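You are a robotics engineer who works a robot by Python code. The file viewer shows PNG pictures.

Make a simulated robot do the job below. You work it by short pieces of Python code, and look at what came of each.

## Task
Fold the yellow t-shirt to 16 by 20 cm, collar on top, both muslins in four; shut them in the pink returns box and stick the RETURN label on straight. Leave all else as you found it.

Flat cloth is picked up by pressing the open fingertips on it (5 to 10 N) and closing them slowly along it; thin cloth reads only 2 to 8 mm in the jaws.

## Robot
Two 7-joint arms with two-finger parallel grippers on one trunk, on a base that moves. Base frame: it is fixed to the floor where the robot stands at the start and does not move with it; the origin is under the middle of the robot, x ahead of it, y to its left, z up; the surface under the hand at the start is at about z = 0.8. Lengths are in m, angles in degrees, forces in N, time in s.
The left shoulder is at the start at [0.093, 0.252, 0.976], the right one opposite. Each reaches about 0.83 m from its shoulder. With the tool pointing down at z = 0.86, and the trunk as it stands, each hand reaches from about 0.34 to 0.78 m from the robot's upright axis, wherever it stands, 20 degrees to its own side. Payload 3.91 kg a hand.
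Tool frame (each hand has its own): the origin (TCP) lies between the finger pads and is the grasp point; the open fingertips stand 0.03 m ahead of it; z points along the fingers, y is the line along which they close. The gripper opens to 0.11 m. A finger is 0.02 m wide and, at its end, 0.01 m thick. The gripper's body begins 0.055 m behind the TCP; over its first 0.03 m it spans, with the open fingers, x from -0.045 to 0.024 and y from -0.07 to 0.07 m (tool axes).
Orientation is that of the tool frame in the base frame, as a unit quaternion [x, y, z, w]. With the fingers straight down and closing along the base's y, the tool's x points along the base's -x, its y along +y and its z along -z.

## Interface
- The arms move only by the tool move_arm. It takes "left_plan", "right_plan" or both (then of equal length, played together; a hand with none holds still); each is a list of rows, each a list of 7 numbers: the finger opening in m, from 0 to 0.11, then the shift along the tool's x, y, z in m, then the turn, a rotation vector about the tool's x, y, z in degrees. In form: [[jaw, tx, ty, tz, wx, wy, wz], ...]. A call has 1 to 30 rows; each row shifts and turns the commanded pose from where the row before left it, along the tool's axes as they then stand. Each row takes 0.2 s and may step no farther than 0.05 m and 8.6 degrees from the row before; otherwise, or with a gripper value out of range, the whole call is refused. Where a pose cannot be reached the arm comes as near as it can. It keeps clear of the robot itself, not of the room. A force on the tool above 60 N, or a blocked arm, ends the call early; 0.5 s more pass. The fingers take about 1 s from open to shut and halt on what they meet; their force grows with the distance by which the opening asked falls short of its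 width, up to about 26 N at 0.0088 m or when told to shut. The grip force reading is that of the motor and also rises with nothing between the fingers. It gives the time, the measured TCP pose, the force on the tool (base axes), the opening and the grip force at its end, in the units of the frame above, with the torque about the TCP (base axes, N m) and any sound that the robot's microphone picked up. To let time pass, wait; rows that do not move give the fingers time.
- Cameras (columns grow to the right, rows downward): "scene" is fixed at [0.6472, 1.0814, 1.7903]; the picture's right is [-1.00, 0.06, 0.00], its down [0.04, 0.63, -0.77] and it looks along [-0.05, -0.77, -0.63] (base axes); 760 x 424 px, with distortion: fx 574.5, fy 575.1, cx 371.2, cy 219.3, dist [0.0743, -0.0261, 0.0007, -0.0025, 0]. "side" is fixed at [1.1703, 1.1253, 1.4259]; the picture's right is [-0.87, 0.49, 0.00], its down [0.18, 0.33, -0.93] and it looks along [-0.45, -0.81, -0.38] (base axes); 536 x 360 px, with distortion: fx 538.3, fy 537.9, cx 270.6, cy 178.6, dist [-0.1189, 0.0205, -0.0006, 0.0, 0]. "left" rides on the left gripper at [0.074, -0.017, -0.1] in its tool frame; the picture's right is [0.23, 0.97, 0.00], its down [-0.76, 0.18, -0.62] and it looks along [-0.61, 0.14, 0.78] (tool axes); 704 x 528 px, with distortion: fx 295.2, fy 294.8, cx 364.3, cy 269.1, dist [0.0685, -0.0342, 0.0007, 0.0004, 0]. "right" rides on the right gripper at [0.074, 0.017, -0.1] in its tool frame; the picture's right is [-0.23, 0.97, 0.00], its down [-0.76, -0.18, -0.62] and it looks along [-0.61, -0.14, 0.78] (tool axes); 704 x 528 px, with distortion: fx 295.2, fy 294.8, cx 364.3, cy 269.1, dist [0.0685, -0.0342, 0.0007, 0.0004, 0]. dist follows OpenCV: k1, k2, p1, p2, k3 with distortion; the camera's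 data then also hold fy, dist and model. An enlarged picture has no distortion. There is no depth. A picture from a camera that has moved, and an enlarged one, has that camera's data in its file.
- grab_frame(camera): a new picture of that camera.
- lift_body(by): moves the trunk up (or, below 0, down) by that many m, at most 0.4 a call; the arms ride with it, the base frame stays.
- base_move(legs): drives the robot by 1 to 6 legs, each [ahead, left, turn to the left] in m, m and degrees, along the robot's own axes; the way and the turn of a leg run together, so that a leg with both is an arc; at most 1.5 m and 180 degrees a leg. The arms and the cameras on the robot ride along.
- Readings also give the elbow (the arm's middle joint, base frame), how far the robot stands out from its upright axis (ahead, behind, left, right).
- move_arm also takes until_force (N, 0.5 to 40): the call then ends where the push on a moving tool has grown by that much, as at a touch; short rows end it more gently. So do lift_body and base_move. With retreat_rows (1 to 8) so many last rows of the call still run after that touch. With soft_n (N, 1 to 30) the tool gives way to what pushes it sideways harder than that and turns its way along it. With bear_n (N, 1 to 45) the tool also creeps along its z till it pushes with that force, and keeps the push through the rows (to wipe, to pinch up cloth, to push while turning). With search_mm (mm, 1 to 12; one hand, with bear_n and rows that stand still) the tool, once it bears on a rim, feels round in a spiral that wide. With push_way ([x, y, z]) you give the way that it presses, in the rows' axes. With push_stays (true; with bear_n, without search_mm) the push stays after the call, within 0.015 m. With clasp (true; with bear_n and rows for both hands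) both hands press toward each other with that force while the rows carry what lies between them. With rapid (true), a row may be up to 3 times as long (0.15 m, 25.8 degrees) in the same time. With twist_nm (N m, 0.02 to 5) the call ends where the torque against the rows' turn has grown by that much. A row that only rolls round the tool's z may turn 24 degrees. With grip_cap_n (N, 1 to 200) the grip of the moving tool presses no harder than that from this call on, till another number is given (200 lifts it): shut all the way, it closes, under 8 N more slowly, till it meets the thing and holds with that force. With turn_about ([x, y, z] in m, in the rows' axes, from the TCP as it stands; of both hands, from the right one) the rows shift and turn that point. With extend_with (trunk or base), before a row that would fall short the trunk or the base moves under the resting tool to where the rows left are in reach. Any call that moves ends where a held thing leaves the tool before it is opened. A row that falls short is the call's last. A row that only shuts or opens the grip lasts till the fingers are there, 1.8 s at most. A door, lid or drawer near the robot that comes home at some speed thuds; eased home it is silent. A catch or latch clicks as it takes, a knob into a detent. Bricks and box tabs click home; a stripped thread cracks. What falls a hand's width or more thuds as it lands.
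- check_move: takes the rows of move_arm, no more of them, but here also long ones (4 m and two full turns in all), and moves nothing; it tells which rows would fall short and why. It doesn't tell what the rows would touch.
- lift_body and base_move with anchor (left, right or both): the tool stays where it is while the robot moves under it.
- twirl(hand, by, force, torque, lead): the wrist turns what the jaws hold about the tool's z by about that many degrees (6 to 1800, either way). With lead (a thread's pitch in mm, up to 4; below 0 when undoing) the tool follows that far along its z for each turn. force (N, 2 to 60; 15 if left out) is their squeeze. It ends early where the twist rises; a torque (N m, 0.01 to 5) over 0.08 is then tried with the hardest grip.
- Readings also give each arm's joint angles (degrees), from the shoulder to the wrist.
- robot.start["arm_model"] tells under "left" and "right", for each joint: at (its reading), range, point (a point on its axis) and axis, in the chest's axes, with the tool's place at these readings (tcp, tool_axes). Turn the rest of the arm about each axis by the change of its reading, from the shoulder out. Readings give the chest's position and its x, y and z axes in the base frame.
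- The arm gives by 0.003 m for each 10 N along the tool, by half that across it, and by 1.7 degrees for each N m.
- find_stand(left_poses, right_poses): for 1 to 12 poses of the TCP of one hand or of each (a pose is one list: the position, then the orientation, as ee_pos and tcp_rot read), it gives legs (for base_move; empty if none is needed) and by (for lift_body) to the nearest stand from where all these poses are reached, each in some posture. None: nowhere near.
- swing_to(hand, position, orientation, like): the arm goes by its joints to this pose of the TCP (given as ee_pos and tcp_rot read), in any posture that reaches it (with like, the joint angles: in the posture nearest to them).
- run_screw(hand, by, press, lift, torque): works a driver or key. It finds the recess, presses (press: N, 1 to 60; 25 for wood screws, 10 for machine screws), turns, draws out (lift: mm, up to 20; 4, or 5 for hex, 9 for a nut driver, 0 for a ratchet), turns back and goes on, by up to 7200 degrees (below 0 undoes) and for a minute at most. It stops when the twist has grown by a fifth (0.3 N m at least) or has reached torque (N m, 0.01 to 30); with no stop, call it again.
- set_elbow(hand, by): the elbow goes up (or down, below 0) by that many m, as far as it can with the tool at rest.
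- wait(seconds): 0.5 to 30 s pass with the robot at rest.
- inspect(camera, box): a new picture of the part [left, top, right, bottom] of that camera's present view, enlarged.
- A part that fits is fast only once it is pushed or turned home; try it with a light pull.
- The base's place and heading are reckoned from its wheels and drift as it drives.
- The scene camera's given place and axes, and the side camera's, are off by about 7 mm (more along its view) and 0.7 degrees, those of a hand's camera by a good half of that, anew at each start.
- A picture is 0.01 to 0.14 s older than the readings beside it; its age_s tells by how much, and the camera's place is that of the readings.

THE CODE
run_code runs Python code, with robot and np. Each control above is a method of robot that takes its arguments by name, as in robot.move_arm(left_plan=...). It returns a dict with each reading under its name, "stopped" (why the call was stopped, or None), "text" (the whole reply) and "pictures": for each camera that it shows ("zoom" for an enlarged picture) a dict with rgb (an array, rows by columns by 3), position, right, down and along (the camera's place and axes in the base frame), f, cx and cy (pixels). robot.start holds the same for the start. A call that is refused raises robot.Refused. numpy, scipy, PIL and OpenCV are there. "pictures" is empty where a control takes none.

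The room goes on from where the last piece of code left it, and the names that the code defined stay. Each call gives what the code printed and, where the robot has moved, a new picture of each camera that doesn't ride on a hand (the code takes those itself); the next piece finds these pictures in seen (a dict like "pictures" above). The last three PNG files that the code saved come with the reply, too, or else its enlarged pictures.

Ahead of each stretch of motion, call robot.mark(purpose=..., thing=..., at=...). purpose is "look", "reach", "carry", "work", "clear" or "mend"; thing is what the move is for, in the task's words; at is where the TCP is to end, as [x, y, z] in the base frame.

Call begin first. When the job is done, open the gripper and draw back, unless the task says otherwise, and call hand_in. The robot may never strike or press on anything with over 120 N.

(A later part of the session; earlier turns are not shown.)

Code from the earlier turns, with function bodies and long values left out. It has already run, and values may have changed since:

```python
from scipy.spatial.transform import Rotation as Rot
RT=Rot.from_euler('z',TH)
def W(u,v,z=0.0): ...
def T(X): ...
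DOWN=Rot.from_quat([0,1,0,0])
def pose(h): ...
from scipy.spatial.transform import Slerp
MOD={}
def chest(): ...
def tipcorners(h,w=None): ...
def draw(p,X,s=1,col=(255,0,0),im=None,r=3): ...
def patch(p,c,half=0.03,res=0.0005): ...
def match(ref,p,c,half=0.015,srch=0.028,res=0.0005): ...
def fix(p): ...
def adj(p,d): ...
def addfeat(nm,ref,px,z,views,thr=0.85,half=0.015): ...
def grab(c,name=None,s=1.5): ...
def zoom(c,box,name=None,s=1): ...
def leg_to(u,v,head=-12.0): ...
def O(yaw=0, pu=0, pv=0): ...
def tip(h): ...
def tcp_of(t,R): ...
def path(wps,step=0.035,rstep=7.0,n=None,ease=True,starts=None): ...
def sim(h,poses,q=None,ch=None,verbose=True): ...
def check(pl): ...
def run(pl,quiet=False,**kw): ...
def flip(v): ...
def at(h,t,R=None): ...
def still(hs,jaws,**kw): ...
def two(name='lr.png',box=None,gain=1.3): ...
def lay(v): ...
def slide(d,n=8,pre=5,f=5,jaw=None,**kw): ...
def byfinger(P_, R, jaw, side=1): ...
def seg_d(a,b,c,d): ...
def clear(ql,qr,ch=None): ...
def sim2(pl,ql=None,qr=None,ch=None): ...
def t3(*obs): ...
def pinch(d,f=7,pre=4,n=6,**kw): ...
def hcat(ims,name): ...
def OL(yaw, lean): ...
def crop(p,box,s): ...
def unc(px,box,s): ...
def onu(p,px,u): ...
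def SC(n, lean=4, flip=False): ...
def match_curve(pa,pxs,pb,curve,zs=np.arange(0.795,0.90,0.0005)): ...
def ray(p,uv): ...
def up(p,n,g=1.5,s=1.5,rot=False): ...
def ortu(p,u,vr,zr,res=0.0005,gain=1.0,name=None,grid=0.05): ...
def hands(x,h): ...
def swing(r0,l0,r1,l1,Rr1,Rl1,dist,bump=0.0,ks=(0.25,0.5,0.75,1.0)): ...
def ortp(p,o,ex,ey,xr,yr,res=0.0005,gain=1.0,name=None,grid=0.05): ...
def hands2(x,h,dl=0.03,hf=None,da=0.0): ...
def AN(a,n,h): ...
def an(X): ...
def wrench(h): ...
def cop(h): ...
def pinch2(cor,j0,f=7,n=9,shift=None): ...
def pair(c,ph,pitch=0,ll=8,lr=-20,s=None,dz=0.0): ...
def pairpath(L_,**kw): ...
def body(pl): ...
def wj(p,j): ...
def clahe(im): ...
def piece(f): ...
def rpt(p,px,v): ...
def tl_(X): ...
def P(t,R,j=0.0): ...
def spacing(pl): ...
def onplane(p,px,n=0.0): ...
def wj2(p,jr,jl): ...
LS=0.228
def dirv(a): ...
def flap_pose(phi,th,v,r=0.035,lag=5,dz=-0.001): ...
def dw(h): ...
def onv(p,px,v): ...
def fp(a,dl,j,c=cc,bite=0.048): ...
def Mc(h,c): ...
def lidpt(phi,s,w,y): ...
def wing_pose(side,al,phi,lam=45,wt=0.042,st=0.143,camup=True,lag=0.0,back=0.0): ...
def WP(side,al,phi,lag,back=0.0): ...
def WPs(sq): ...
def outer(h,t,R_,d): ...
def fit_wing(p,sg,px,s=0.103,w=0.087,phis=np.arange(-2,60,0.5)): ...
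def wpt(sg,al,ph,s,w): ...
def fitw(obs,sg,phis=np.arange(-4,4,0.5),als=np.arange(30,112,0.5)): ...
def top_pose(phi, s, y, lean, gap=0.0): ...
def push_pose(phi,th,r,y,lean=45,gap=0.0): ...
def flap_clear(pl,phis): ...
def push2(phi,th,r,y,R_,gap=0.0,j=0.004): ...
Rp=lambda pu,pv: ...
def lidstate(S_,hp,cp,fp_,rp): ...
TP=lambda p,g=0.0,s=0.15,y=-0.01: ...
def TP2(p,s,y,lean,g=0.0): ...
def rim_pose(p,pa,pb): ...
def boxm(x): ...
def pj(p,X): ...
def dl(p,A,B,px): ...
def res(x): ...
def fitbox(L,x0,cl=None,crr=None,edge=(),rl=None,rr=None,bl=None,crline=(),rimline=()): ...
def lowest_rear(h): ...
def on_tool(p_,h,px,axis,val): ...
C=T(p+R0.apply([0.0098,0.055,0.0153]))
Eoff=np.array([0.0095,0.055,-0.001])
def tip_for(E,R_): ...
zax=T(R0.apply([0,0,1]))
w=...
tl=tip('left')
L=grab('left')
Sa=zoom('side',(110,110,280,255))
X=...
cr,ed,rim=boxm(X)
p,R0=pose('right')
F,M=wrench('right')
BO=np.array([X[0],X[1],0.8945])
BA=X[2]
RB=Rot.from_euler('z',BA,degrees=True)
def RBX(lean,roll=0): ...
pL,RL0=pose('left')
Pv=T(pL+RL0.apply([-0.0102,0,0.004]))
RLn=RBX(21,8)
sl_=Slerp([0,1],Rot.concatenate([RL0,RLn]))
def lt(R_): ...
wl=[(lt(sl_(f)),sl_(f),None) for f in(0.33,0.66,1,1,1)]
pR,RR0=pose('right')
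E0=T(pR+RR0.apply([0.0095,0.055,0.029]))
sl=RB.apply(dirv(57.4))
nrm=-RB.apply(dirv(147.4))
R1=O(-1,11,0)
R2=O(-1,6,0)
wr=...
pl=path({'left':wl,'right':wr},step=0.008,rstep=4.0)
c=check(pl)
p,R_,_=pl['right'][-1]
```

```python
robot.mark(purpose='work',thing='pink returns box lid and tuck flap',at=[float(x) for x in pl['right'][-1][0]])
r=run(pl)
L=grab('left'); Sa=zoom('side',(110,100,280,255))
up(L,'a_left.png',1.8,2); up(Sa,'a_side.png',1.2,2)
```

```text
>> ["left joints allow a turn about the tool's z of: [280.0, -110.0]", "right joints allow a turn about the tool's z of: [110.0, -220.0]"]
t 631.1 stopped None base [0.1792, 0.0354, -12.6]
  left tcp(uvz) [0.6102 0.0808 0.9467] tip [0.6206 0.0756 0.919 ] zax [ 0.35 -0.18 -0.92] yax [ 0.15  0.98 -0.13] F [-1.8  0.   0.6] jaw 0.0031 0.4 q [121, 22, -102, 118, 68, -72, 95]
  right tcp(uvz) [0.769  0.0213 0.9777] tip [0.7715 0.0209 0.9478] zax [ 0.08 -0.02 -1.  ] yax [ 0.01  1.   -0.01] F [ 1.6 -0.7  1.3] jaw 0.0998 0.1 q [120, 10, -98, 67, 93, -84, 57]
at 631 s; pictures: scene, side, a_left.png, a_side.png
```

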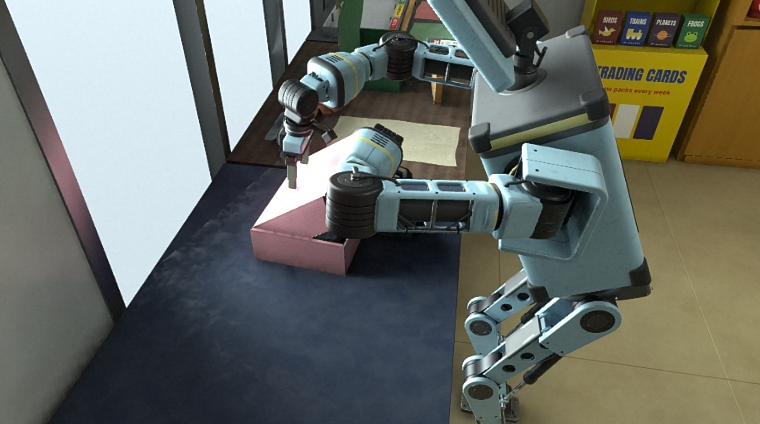

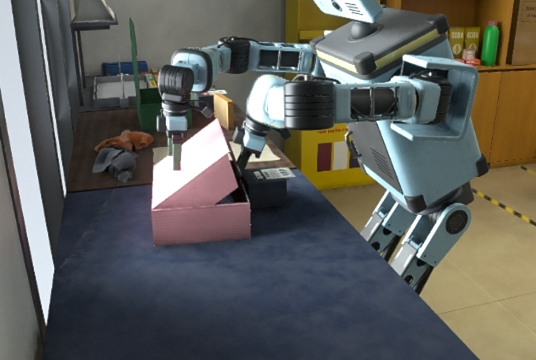

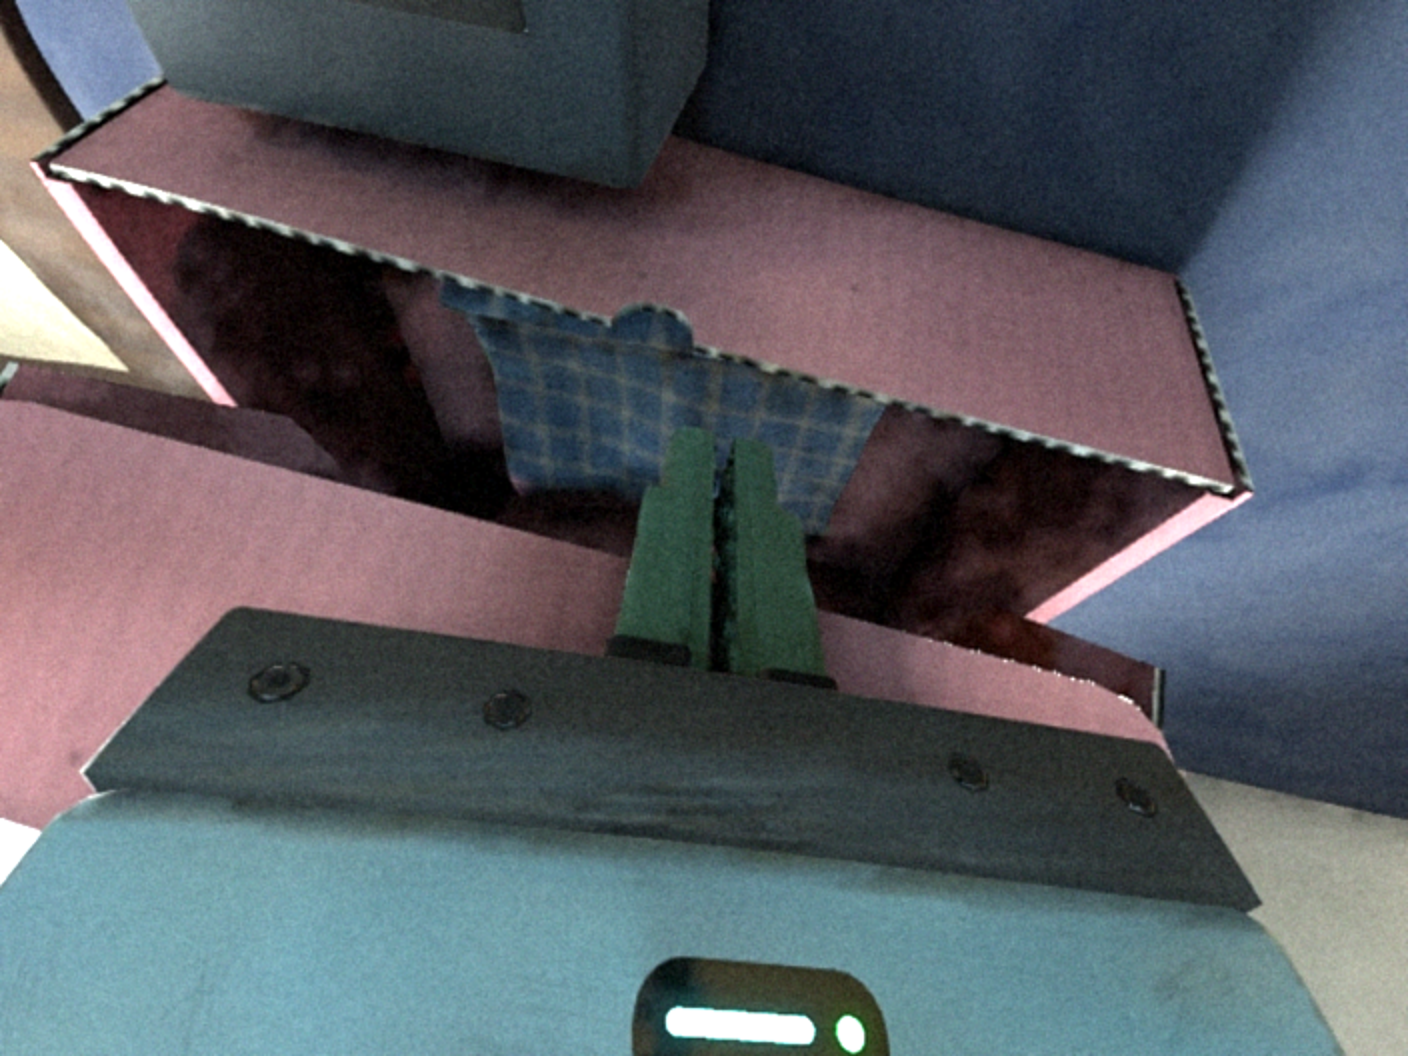

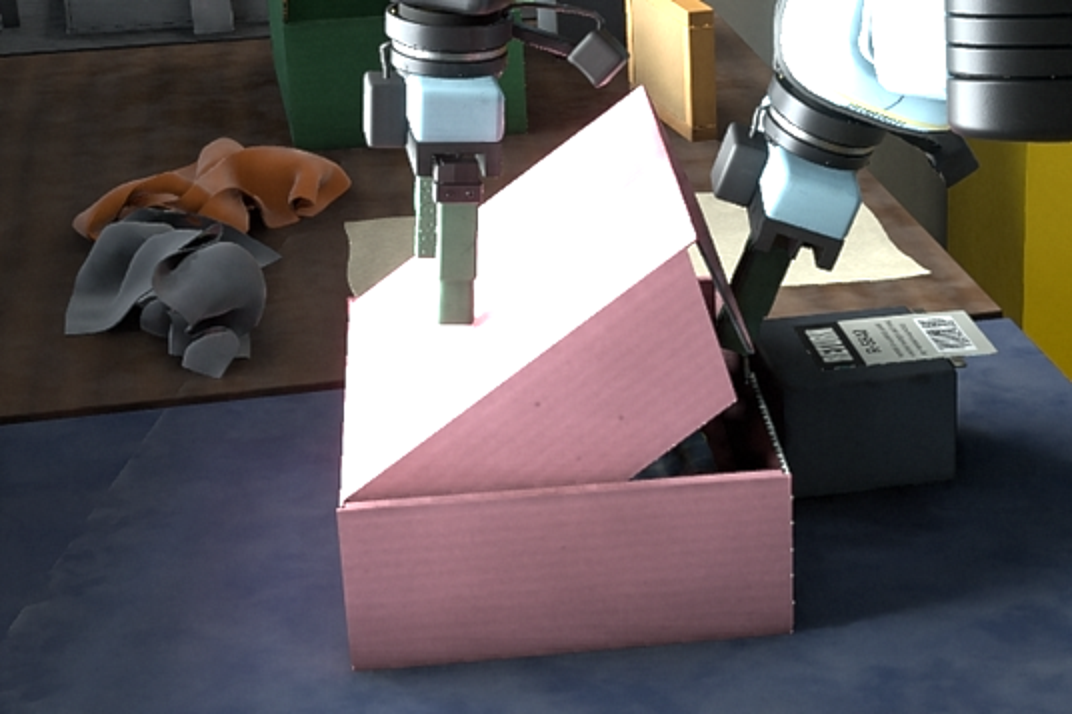

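```python
lidstate(Sa,(338,509),(697,241),(750,354),(789,474))
X=fitbox(L,[0.836,0.03,-5,56,100,0.08],edge=((60,407),(560,537),(1000,660)),rl=(1252,494),rr=(31,160),bl=(1181,275),crline=((0,818),(40,829)))
cr,ed,rim=boxm(X); print('crease',cr(0.022).round(4),'edge',ed(0.022).round(4),'rim',rim(0.022).round(4))
BO=np.array([X[0],X[1],0.8945]); BA=X[2]; RB=Rot.from_euler('z',BA,degrees=True)
p,R0=pose('left'); U=T(p+R0.apply([-0.0095,0,0.029])); print('left U',U.round(4),RB.inv().apply(U-BO).round(4),'edge in tool',R0.inv().apply(W(*ed(0.022))-p).round(4))
p,R0=pose('right'); 
for y in(0.055,-0.055):
    E=RB.inv().apply(T(p+R0.apply([0.0095,y,0.029]))-BO); print('right E',E.round(4),'s %.3f phi %.1f'%(np.hypot(E[0],E[2]),np.degrees(np.arctan2(-E[0],E[2]))))
```

```text
hinge [0.8471 0.19   0.8965] crease [0.6568 0.19   1.0213] flap end [0.6293 0.186  0.9544] rim [0.6122 0.198  0.8882] phi 56.8 theta 100.9
hinge u,v, yaw, phi, theta, fl [ 8.34600e-01  3.05000e-02 -5.29940e+00  5.51706e+01  9.73717e+01
  8.01000e-02] [-0.3 -1.1  1.3  0.5 -0.4 -0.5 -0.4 -0.6  0.   1.2  1.1  0.2]
crease [0.6502 0.0697 1.0247] edge [0.6135 0.0731 0.9537] rim [0.6066 0.0737 0.893 ]
left U [0.629  0.0749 0.9234] [-0.2087  0.0253  0.0289] edge in tool [-0.0062 -0.008  -0.0039]
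right E [-0.0761  0.0386  0.0527] s 0.093 phi 55.3
right E [-0.0668 -0.071   0.0543] s 0.086 phi 50.9
at 631 s; pictures: none, as the robot has not moved
```

```python
RR0=pose('right')[1]; RL0=pose('left')[1]; tl=tip('left')
def Er(ph_,pre): return tip_for(BO+RB.apply(0.0926*dirv(ph_)+np.array([0,0.0386,-pre])),RR0)
print(Er(55.3,0).round(4),tip('right').round(4))
wr=[(Er(56,0.003),None,None),(Er(58.5,0.0045),None,None),(Er(61.5,0.005),None,None),(Er(66,0.005),None,None)]
wl=[(tl+RB.apply([du,0,0]),None,None) for du in(-0.001,-0.006,-0.0095,-0.010)]
pl=path({'right':wr,'left':wl},step=0.003); print(len(pl['left']))
robot.mark(purpose='work',thing='pink returns box lid and tuck flap',at=[float(x) for x in pl['right'][-1][0]])
r=run(pl,until_force=16)
L=grab('left'); Sa=zoom('side',(110,100,280,255))
up(L,'a_left.png',1.8,2); up(Sa,'a_side.png',1.2,2)
```

```text
[0.7714 0.0209 0.9478] [0.7715 0.0209 0.9478]
9
>> ["left joints allow a turn about the tool's z of: [280.0, -100.0]", "right joints allow a turn about the tool's z of: [110.0, -220.0]", "stopped in row 7 (right hand): the force on the tool changed by as much as was asked; the commanded pose now lies on the row's line, as far along as the tool got"]
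t 633.0 stopped stopped in row 7 (right hand): the force on the tool changed by as much as was asked; the commanded pose now lies on the row's line, as far along as the tool got base [0.1792, 0.0354, -12.6]
  left tcp(uvz) [0.601  0.0831 0.9446] tip [0.6113 0.0779 0.9169] zax [ 0.34 -0.17 -0.92] yax [ 0.14  0.98 -0.13] F [-2.6  1.  -0.9] jaw 0.0031 0.1 q [121, 22, -102, 120, 67, -72, 97]
  right tcp(uvz) [0.7678 0.022  0.9754] tip [0.7705 0.022  0.9455] zax [ 0.09 -0.   -1.  ] yax [ 0.01  1.   -0.  ] F [ 2.3 -0.6  4.7] jaw 0.0998 0.0 q [120, 11, -97, 68, 92, -84, 58]
at 633 s; pictures: scene, side, a_left.png, a_side.png
```

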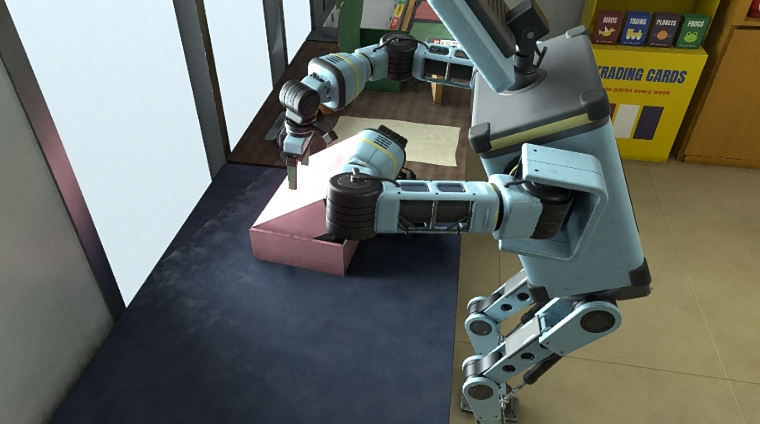

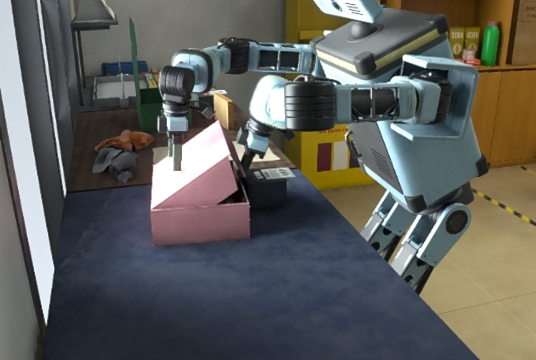

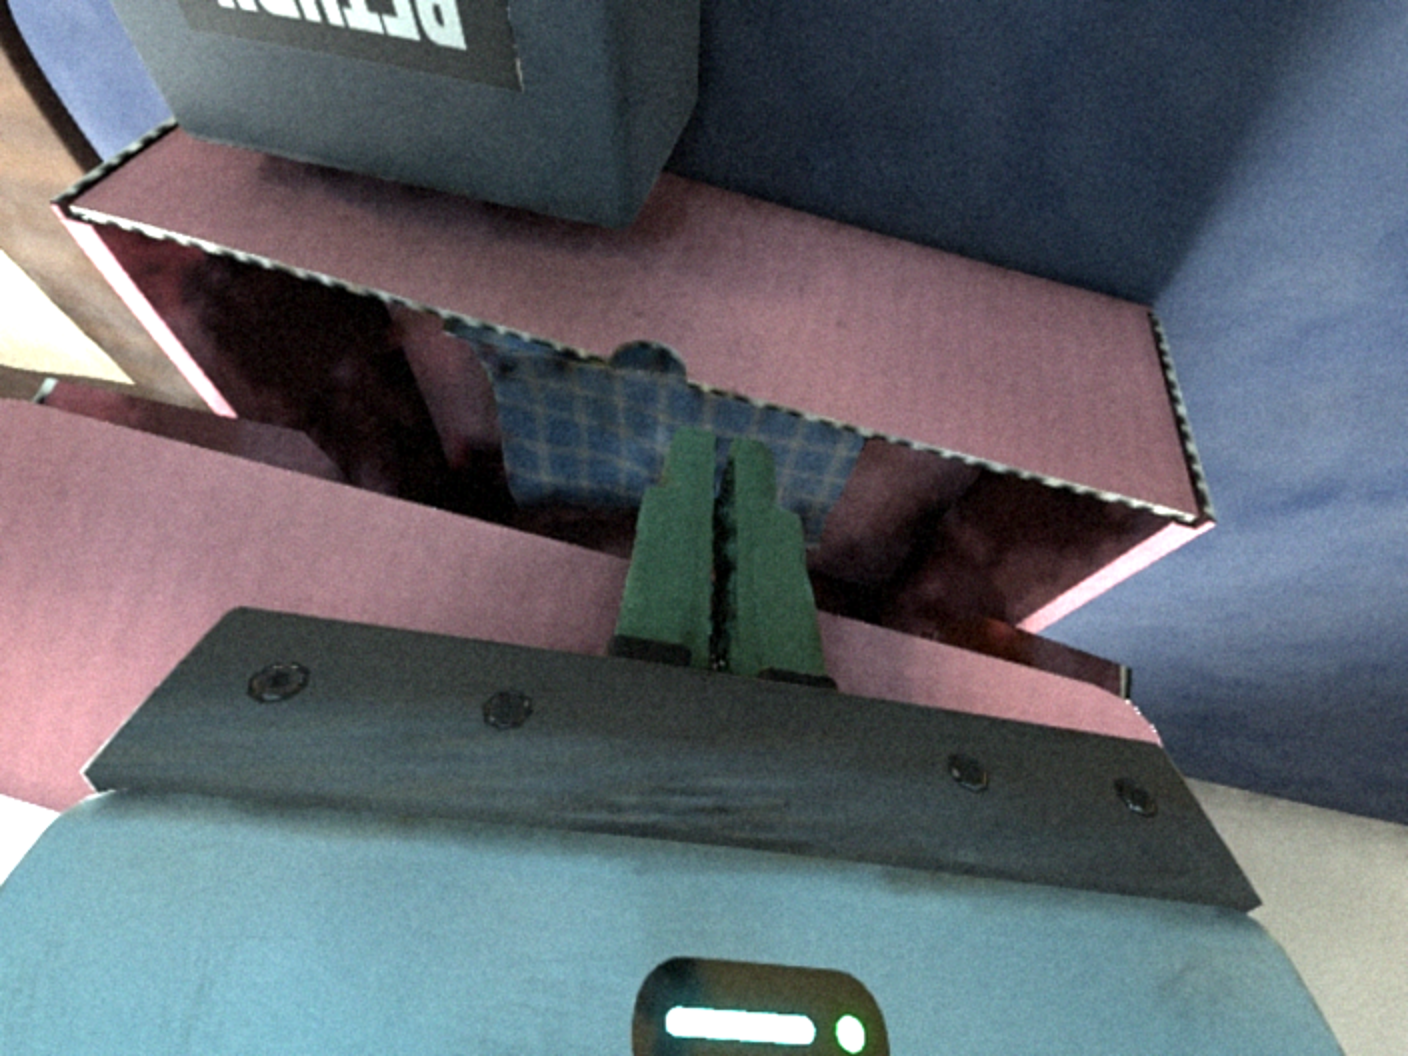

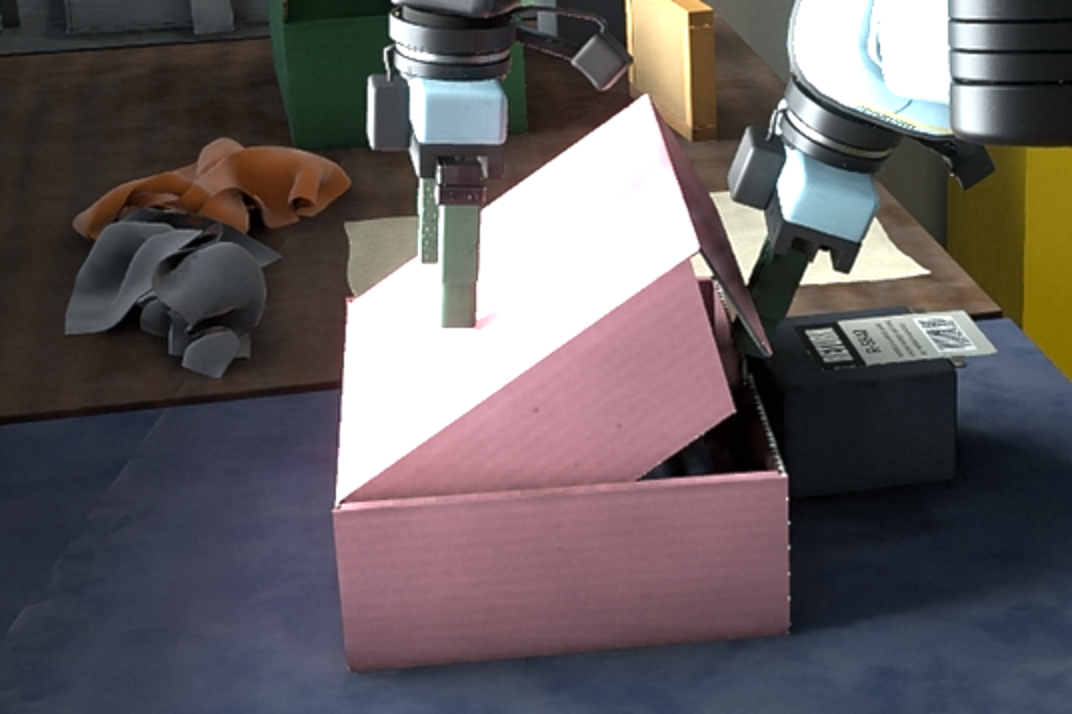

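```python
X=fitbox(L,[0.836,0.03,-5,57,93,0.08],edge=((60,406),(560,540),(1000,662)),rl=(1214,522),rr=(52,203),bl=(1155,310),crline=((0,795),(55,810)))
lidstate(Sa,(334,510),(700,251),(771,356),(786,475))
BO=np.array([X[0],X[1],0.8945]); BA=X[2]; RB=Rot.from_euler('z',BA,degrees=True); PH=X[3]
p,RL0=pose('left'); tl=tip('left'); a0=PH+X[4]
w=[]
for a_ in(a0-12,a0-24,110):
    d=0.08*(dirv(a_)-dirv(a0)); d[2]*=0.75; w.append((tl+RB.apply(d),None,None))
zax=T(RL0.apply([0,0,1])); up_=RB.apply([-np.sin(np.radians(21)),0,np.cos(np.radians(21))])
w.append((w[-1][0]+0.028*up_+RB.apply([-0.002,0,0]),None,None))
t_=w[-1][0].copy(); t_[2]=1.008; t_[0]-=0.002; w.append((t_,None,None))
for a in w: print(a[0].round(4))
pl=path({'left':w},step=0.014); print(len(pl['left'])); sim('left',pl['left']); c=check(pl)
robot.mark(purpose='mend',thing='pink returns box tuck flap',at=[float(x) for x in pl['left'][-1][0]])
if 'every row' in c['text']: r=run(pl)
L=grab('left'); Sa=zoom('side',(110,100,280,255))
up(L,'a_left.png',1.8,2); up(Sa,'a_side.png',1.2,2)
```

```text
hinge u,v, yaw, phi, theta, fl [ 8.36300e-01  3.10000e-02 -5.54040e+00  5.67616e+01  9.57923e+01
  8.02000e-02] [-1.1 -0.4  1.2  0.7 -0.3 -0.5  0.6 -0.2 -0.4  0.8  0.1  0.4]
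hinge [0.8492 0.19   0.8963] crease [0.6554 0.19   1.0157] flap end [0.6179 0.186  0.952 ] rim [0.6139 0.198  0.8878] phi 58.3 theta 91.2
[0.5974 0.0792 0.9238]
[0.5857 0.0803 0.9328]
[0.5731 0.0816 0.9496]
[0.5612 0.0827 0.9758]
[0.5592 0.0827 1.008 ]
10
left maxerr 0.0000 at 5 min margin 15 at 6 qmin [116.  23. -99. 121.  66. -84.  96.] qmax [126.  23. -89. 129.  79. -75. 101.] elbow zmin 1.16
every row is in reach
>> ["left joints allow a turn about the tool's z of: [270.0, -70.0]"]
t 635.4 stopped None base [0.1792, 0.0354, -12.6]
  left tcp(uvz) [0.5498 0.0875 1.0374] tip [0.5601 0.0823 1.0097] zax [ 0.34 -0.18 -0.92] yax [ 0.14  0.98 -0.13] F [0.3 0.3 0.3] jaw 0.0031 0.0 q [130, 23, -92, 129, 81, -80, 101]
  right tcp(uvz) [0.7677 0.0221 0.9742] tip [0.7703 0.0219 0.9443] zax [ 0.09 -0.01 -1.  ] yax [ 0.  1. -0.] F [0.8 0.4 3.4] jaw 0.1001 0.2 q [120, 11, -97, 68, 92, -84, 57]
at 636 s; pictures: scene, side, a_left.png, a_side.png
```

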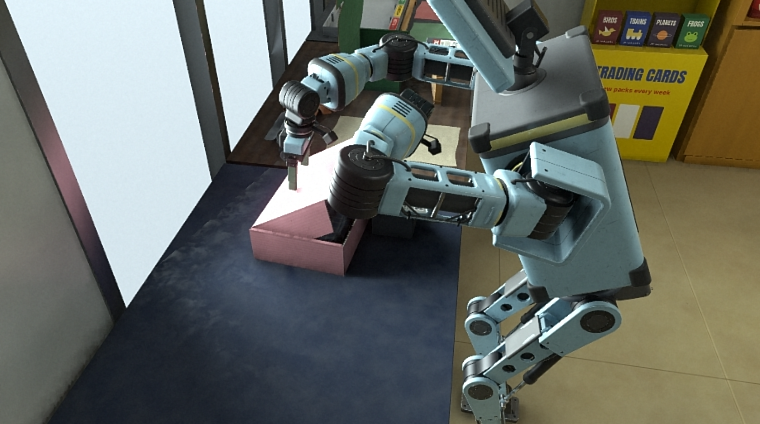

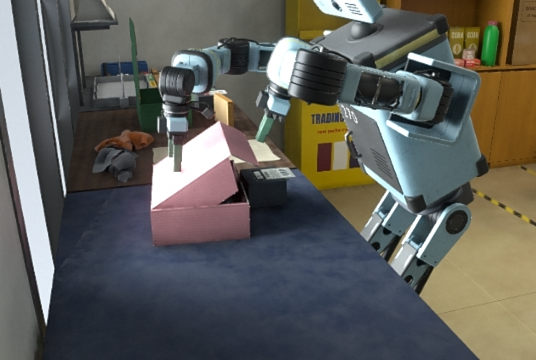

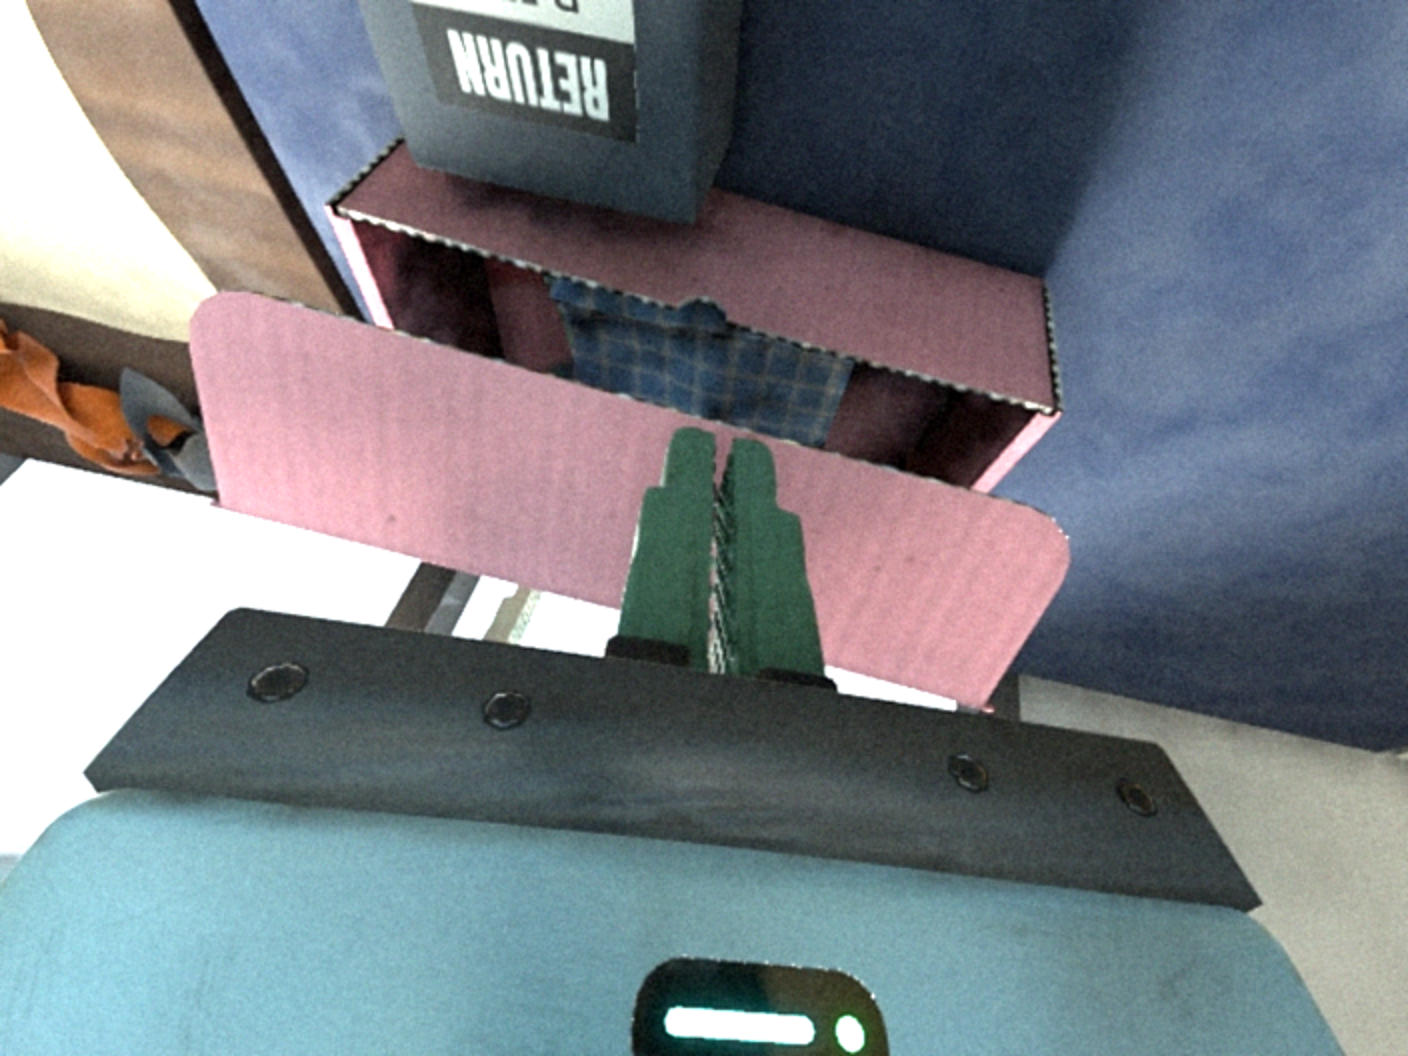

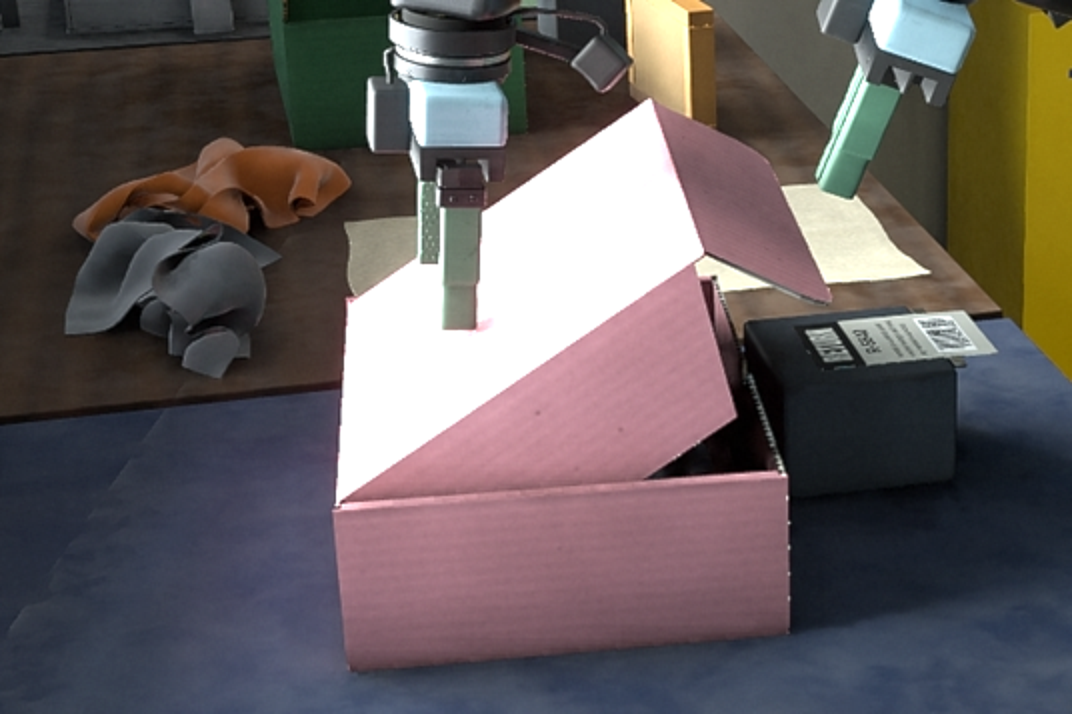

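```python
X=fitbox(L,[0.836,0.03,-5,57,57,0.08],cl=(993,712),crr=(211,504),edge=((270,297),(640,398),(1010,503)),rl=(1061,411),rr=(327,204),bl=(1048,277))
lidstate(Sa,(334,510),(703,254),(831,302),(786,475))
BO=np.array([X[0],X[1],0.8945]); BA=X[2]; RB=Rot.from_euler('z',BA,degrees=True); PH=X[3]
RL=RBX(24,8); YL=0.027
w=[push2(PH,X[4],0.066,YL,RL,0.012)]
for th_,r_ in((X[4]+4,0.064),(72,0.061),(84,0.057),(94,0.054),(102,0.052)): w.append(push2(PH+0.5,th_,r_,YL,RL))
for a in w: print(a[0].round(4))
pl=path({'left':w},step=0.009); print(len(pl['left'])); c=check(pl)
p,R_,_=pl['left'][-1]; print('U',(RB.inv().apply(T(p+R_.apply([-0.0095,0,0.029]))-BO)).round(4),'body',[RB.inv().apply(T(p+R_.apply([-0.045,y,-0.055]))-BO).round(3) for y in(-0.07,0.07)],'grey',T(p+R_.apply([-0.05,0,-0.075])).round(3),T(p+R_.apply([-0.05,0,-0.115])).round(3))
p,R_=pose('right'); print('right cam',T(p+R_.apply([0.095,0.017,-0.11])).round(3))
```

```text
hinge u,v, yaw, phi, theta, fl [ 8.37300e-01  3.12000e-02 -5.14370e+00  5.73790e+01  6.26691e+01
  8.00000e-02] [ 1.5 -0.1 -2.2 -0.1  0.1 -1.2  1.2 -0.2 -0.4  1.1  0.9 -0.5  1.6  0. ]
hinge [0.8492 0.19   0.8963] crease [0.6538 0.19   1.014 ] flap end [0.5848 0.186  0.9787] rim [0.6139 0.198  0.8878] phi 58.9 theta 58.1
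[0.5761 0.081  0.9941]
[0.5853 0.0802 0.9787]
[0.5911 0.0797 0.9758]
[0.6024 0.0786 0.9698]
[0.612  0.0778 0.9668]
[0.6194 0.0771 0.9654]
11
every row is in reach
U [-0.2128  0.0264  0.0757] body [array([-0.218, -0.031,  0.175]), array([-0.21 ,  0.107,  0.157])] grey [0.624 0.091 1.081] [0.609 0.098 1.117]
right cam [0.664 0.04  1.075]
at 636 s; pictures: scene, side
```

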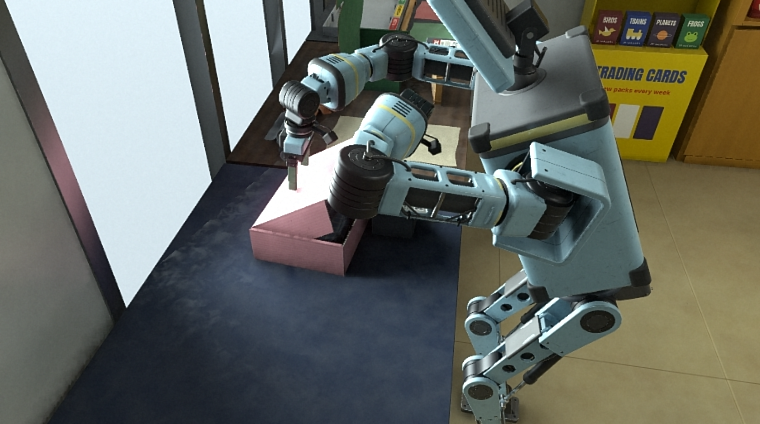

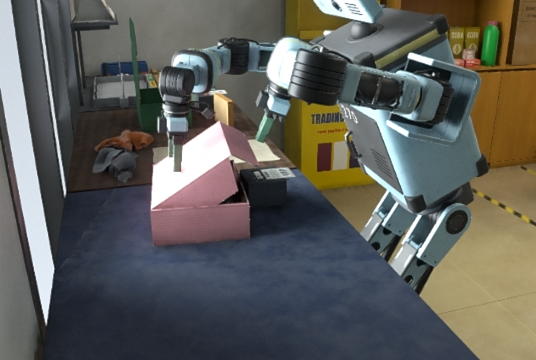

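```python
w=[push2(PH,X[4],0.066,YL,RBX(24,8),0.012)]
for th_,r_,le in((X[4]+4,0.064,24),(72,0.061,25),(84,0.057,27),(94,0.054,29),(102,0.052,30)): w.append(push2(PH+0.5,th_,r_,YL,RBX(le,8)))
pl=path({'left':w},step=0.009)
robot.mark(purpose='work',thing='pink returns box tuck flap',at=[float(x) for x in pl['left'][-1][0]])
r=run(pl)
L=grab('left'); Sa=zoom('side',(110,100,280,255))
up(L,'a_left.png',1.8,2); up(Sa,'a_side.png',1.2,2)
```

```text
>> ["left joints allow a turn about the tool's z of: [300.0, -100.0]"]
t 638.1 stopped None base [0.1792, 0.0354, -12.6]
  left tcp(uvz) [0.6045 0.0821 0.9905] tip [0.6189 0.0768 0.9647] zax [ 0.48 -0.18 -0.86] yax [ 0.15  0.98 -0.11] F [-2.5  0.6  2. ] jaw 0.0031 0.0 q [126, 22, -100, 124, 63, -76, 101]
  right tcp(uvz) [0.768  0.0214 0.9738] tip [0.7707 0.0211 0.9439] zax [ 0.09 -0.01 -1.  ] yax [ 0.01  1.   -0.01] F [ 1.3 -0.7  2.1] jaw 0.0998 0.1 q [120, 11, -97, 68, 92, -84, 57]
at 638 s; pictures: scene, side, a_left.png, a_side.png
```

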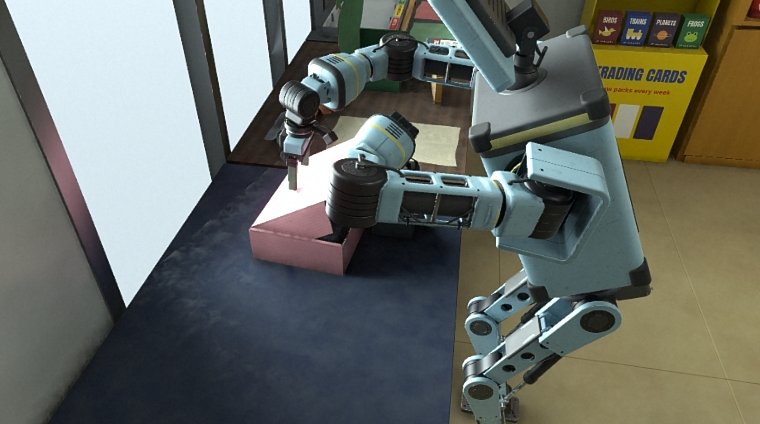

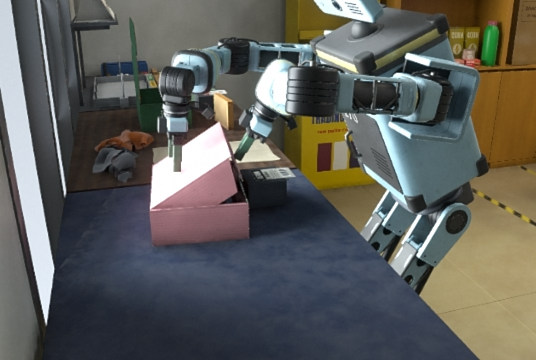

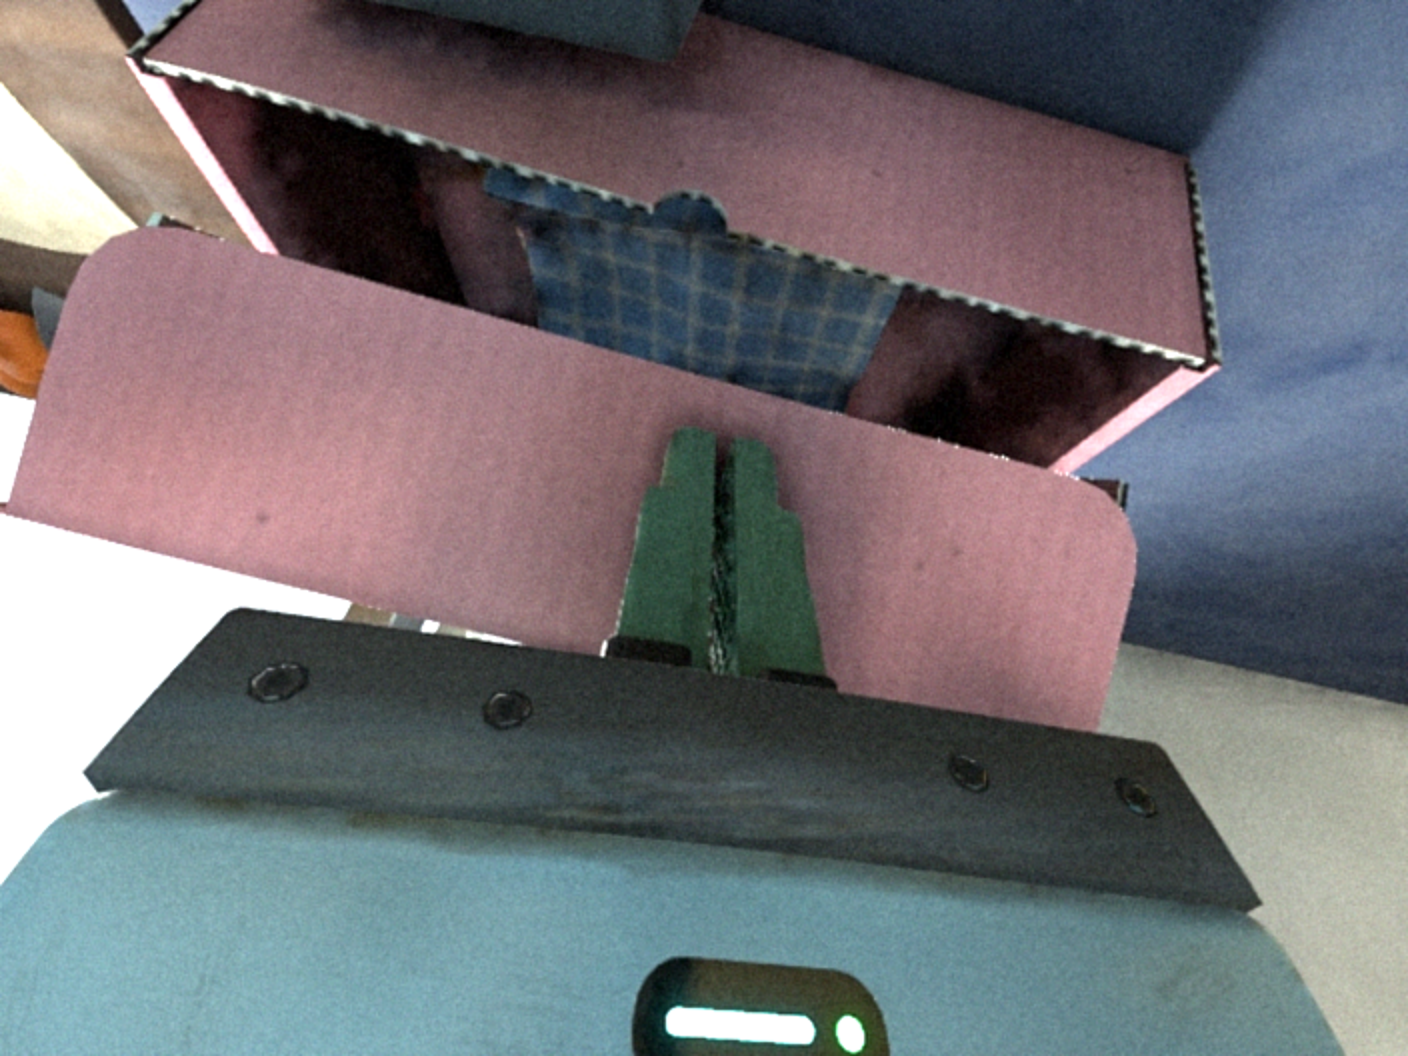

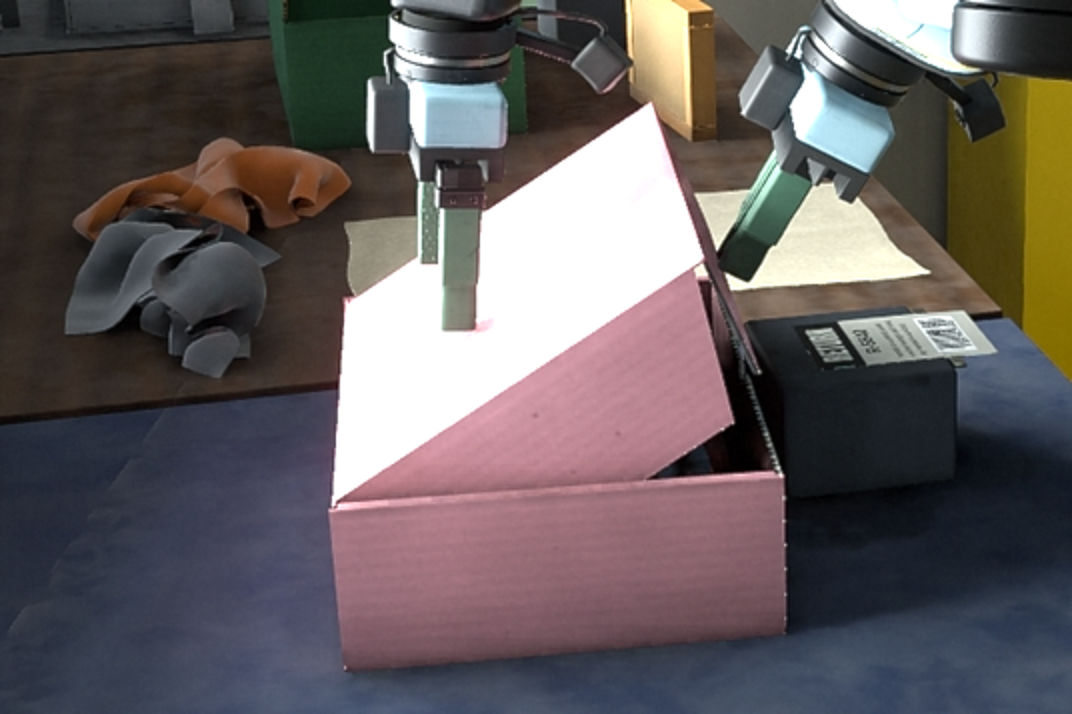

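```python
lidstate(Sa,(330,510),(704,260),(760,374),(783,475))
X=fitbox(L,[0.838,0.03,-5,58,98,0.08],edge=((200,233),(640,358),(1050,470)),rl=(1222,366),rr=(127,54),bl=(1190,157),crline=((20,515),(250,575),(510,640)))
BO=np.array([X[0],X[1],0.8945]); BA=X[2]; RB=Rot.from_euler('z',BA,degrees=True)
p,R0=pose('left'); U=RB.inv().apply(T(p+R0.apply([-0.0095,0,0.029]))-BO); d=U-LS*dirv(X[3]); print('U',U.round(4),'r %.4f a %.1f'%(np.hypot(d[0],d[2]),np.degrees(np.arctan2(-d[0],d[2]))))
p,R0=pose('right'); E=RB.inv().apply(T(p+R0.apply([0.0095,0.055,0.029]))-BO); print('right E',E.round(4),'s %.4f phi %.1f'%(np.hypot(E[0],E[2]),np.degrees(np.arctan2(-E[0],E[2]))))
```

```text
hinge [0.8511 0.19   0.8965] crease [0.6534 0.19   1.0106] flap end [0.6241 0.186  0.9425] rim [0.6155 0.198  0.8881] phi 60.0 theta 96.7
hinge u,v, yaw, phi, theta, fl [ 8.38200e-01  2.99000e-02 -5.55610e+00  5.84080e+01  9.90415e+01
  8.00000e-02] [ 0.3 -0.1 -0.2 -0.7 -0.   0.7 -1.7 -1.1  0.3 -0.1  1.9  0.6 -0. ]
U [-0.215   0.0256  0.0758] r 0.0484 a 154.5
right E [-0.0807  0.0386  0.0491] s 0.0945 phi 58.7
at 638 s; pictures: none, as the robot has not moved
```

```python
RR0=pose('right')[1]; RL0=pose('left')[1]
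def Er(ph_,pre): return tip_for(BO+RB.apply(0.0945*dirv(ph_)+np.array([0,0.0386,-pre])),RR0)
def Ul(ph_,th_,r_,R_=None):
    R_=R_ or RL0; a=ph_+th_; U=BO+RB.apply(LS*dirv(ph_)+r_*dirv(a)+0.0015*dirv(a-90)+np.array([0,0.0256,0]))
    return U-T(R_.apply([-0.0095,0,-0.001]))
print(Ul(58.4,97.9,0.0484).round(4),tip('left').round(4))
S_=[(59.2,101,0.048,0.002),(62,104,0.048,0.003),(67,105,0.048,0.003)]
pl=path({'right':[(Er(a+0.3,d),None,None) for a,b,c_,d in S_],'left':[(Ul(a,b,c_),None,None) for a,b,c_,d in S_]},step=0.005); print(len(pl['left']))
robot.mark(purpose='work',thing='pink returns box lid and tuck flap',at=[float(x) for x in pl['right'][-1][0]])
r=run(pl,until_force=18)
L=grab('left'); Sa=zoom('side',(110,100,280,255))
up(L,'a_left.png',1.8,2); up(Sa,'a_side.png',1.2,2)
```

```text
[0.6189 0.0768 0.9647] [0.6189 0.0768 0.9647]
9
>> ["left joints allow a turn about the tool's z of: [240.0, -110.0]", "right joints allow a turn about the tool's z of: [110.0, -230.0]"]
t 640.2 stopped None base [0.1792, 0.0354, -12.6]
  left tcp(uvz) [0.6012 0.0828 0.9568] tip [0.6156 0.0775 0.931 ] zax [ 0.48 -0.18 -0.86] yax [ 0.16  0.98 -0.11] F [-3.5  0.7  1.1] jaw 0.0031 0.1 q [122, 21, -103, 124, 58, -76, 103]
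  right tcp(uvz) [0.7623 0.0221 0.9593] tip [0.765  0.0217 0.9294] zax [ 0.09 -0.01 -1.  ] yax [ 0.01  1.   -0.01] F [ 2.9 -0.8  3.5] jaw 0.0998 0.0 q [118, 11, -98, 70, 91, -82, 59]
at 640 s; pictures: scene, side, a_left.png, a_side.png
```

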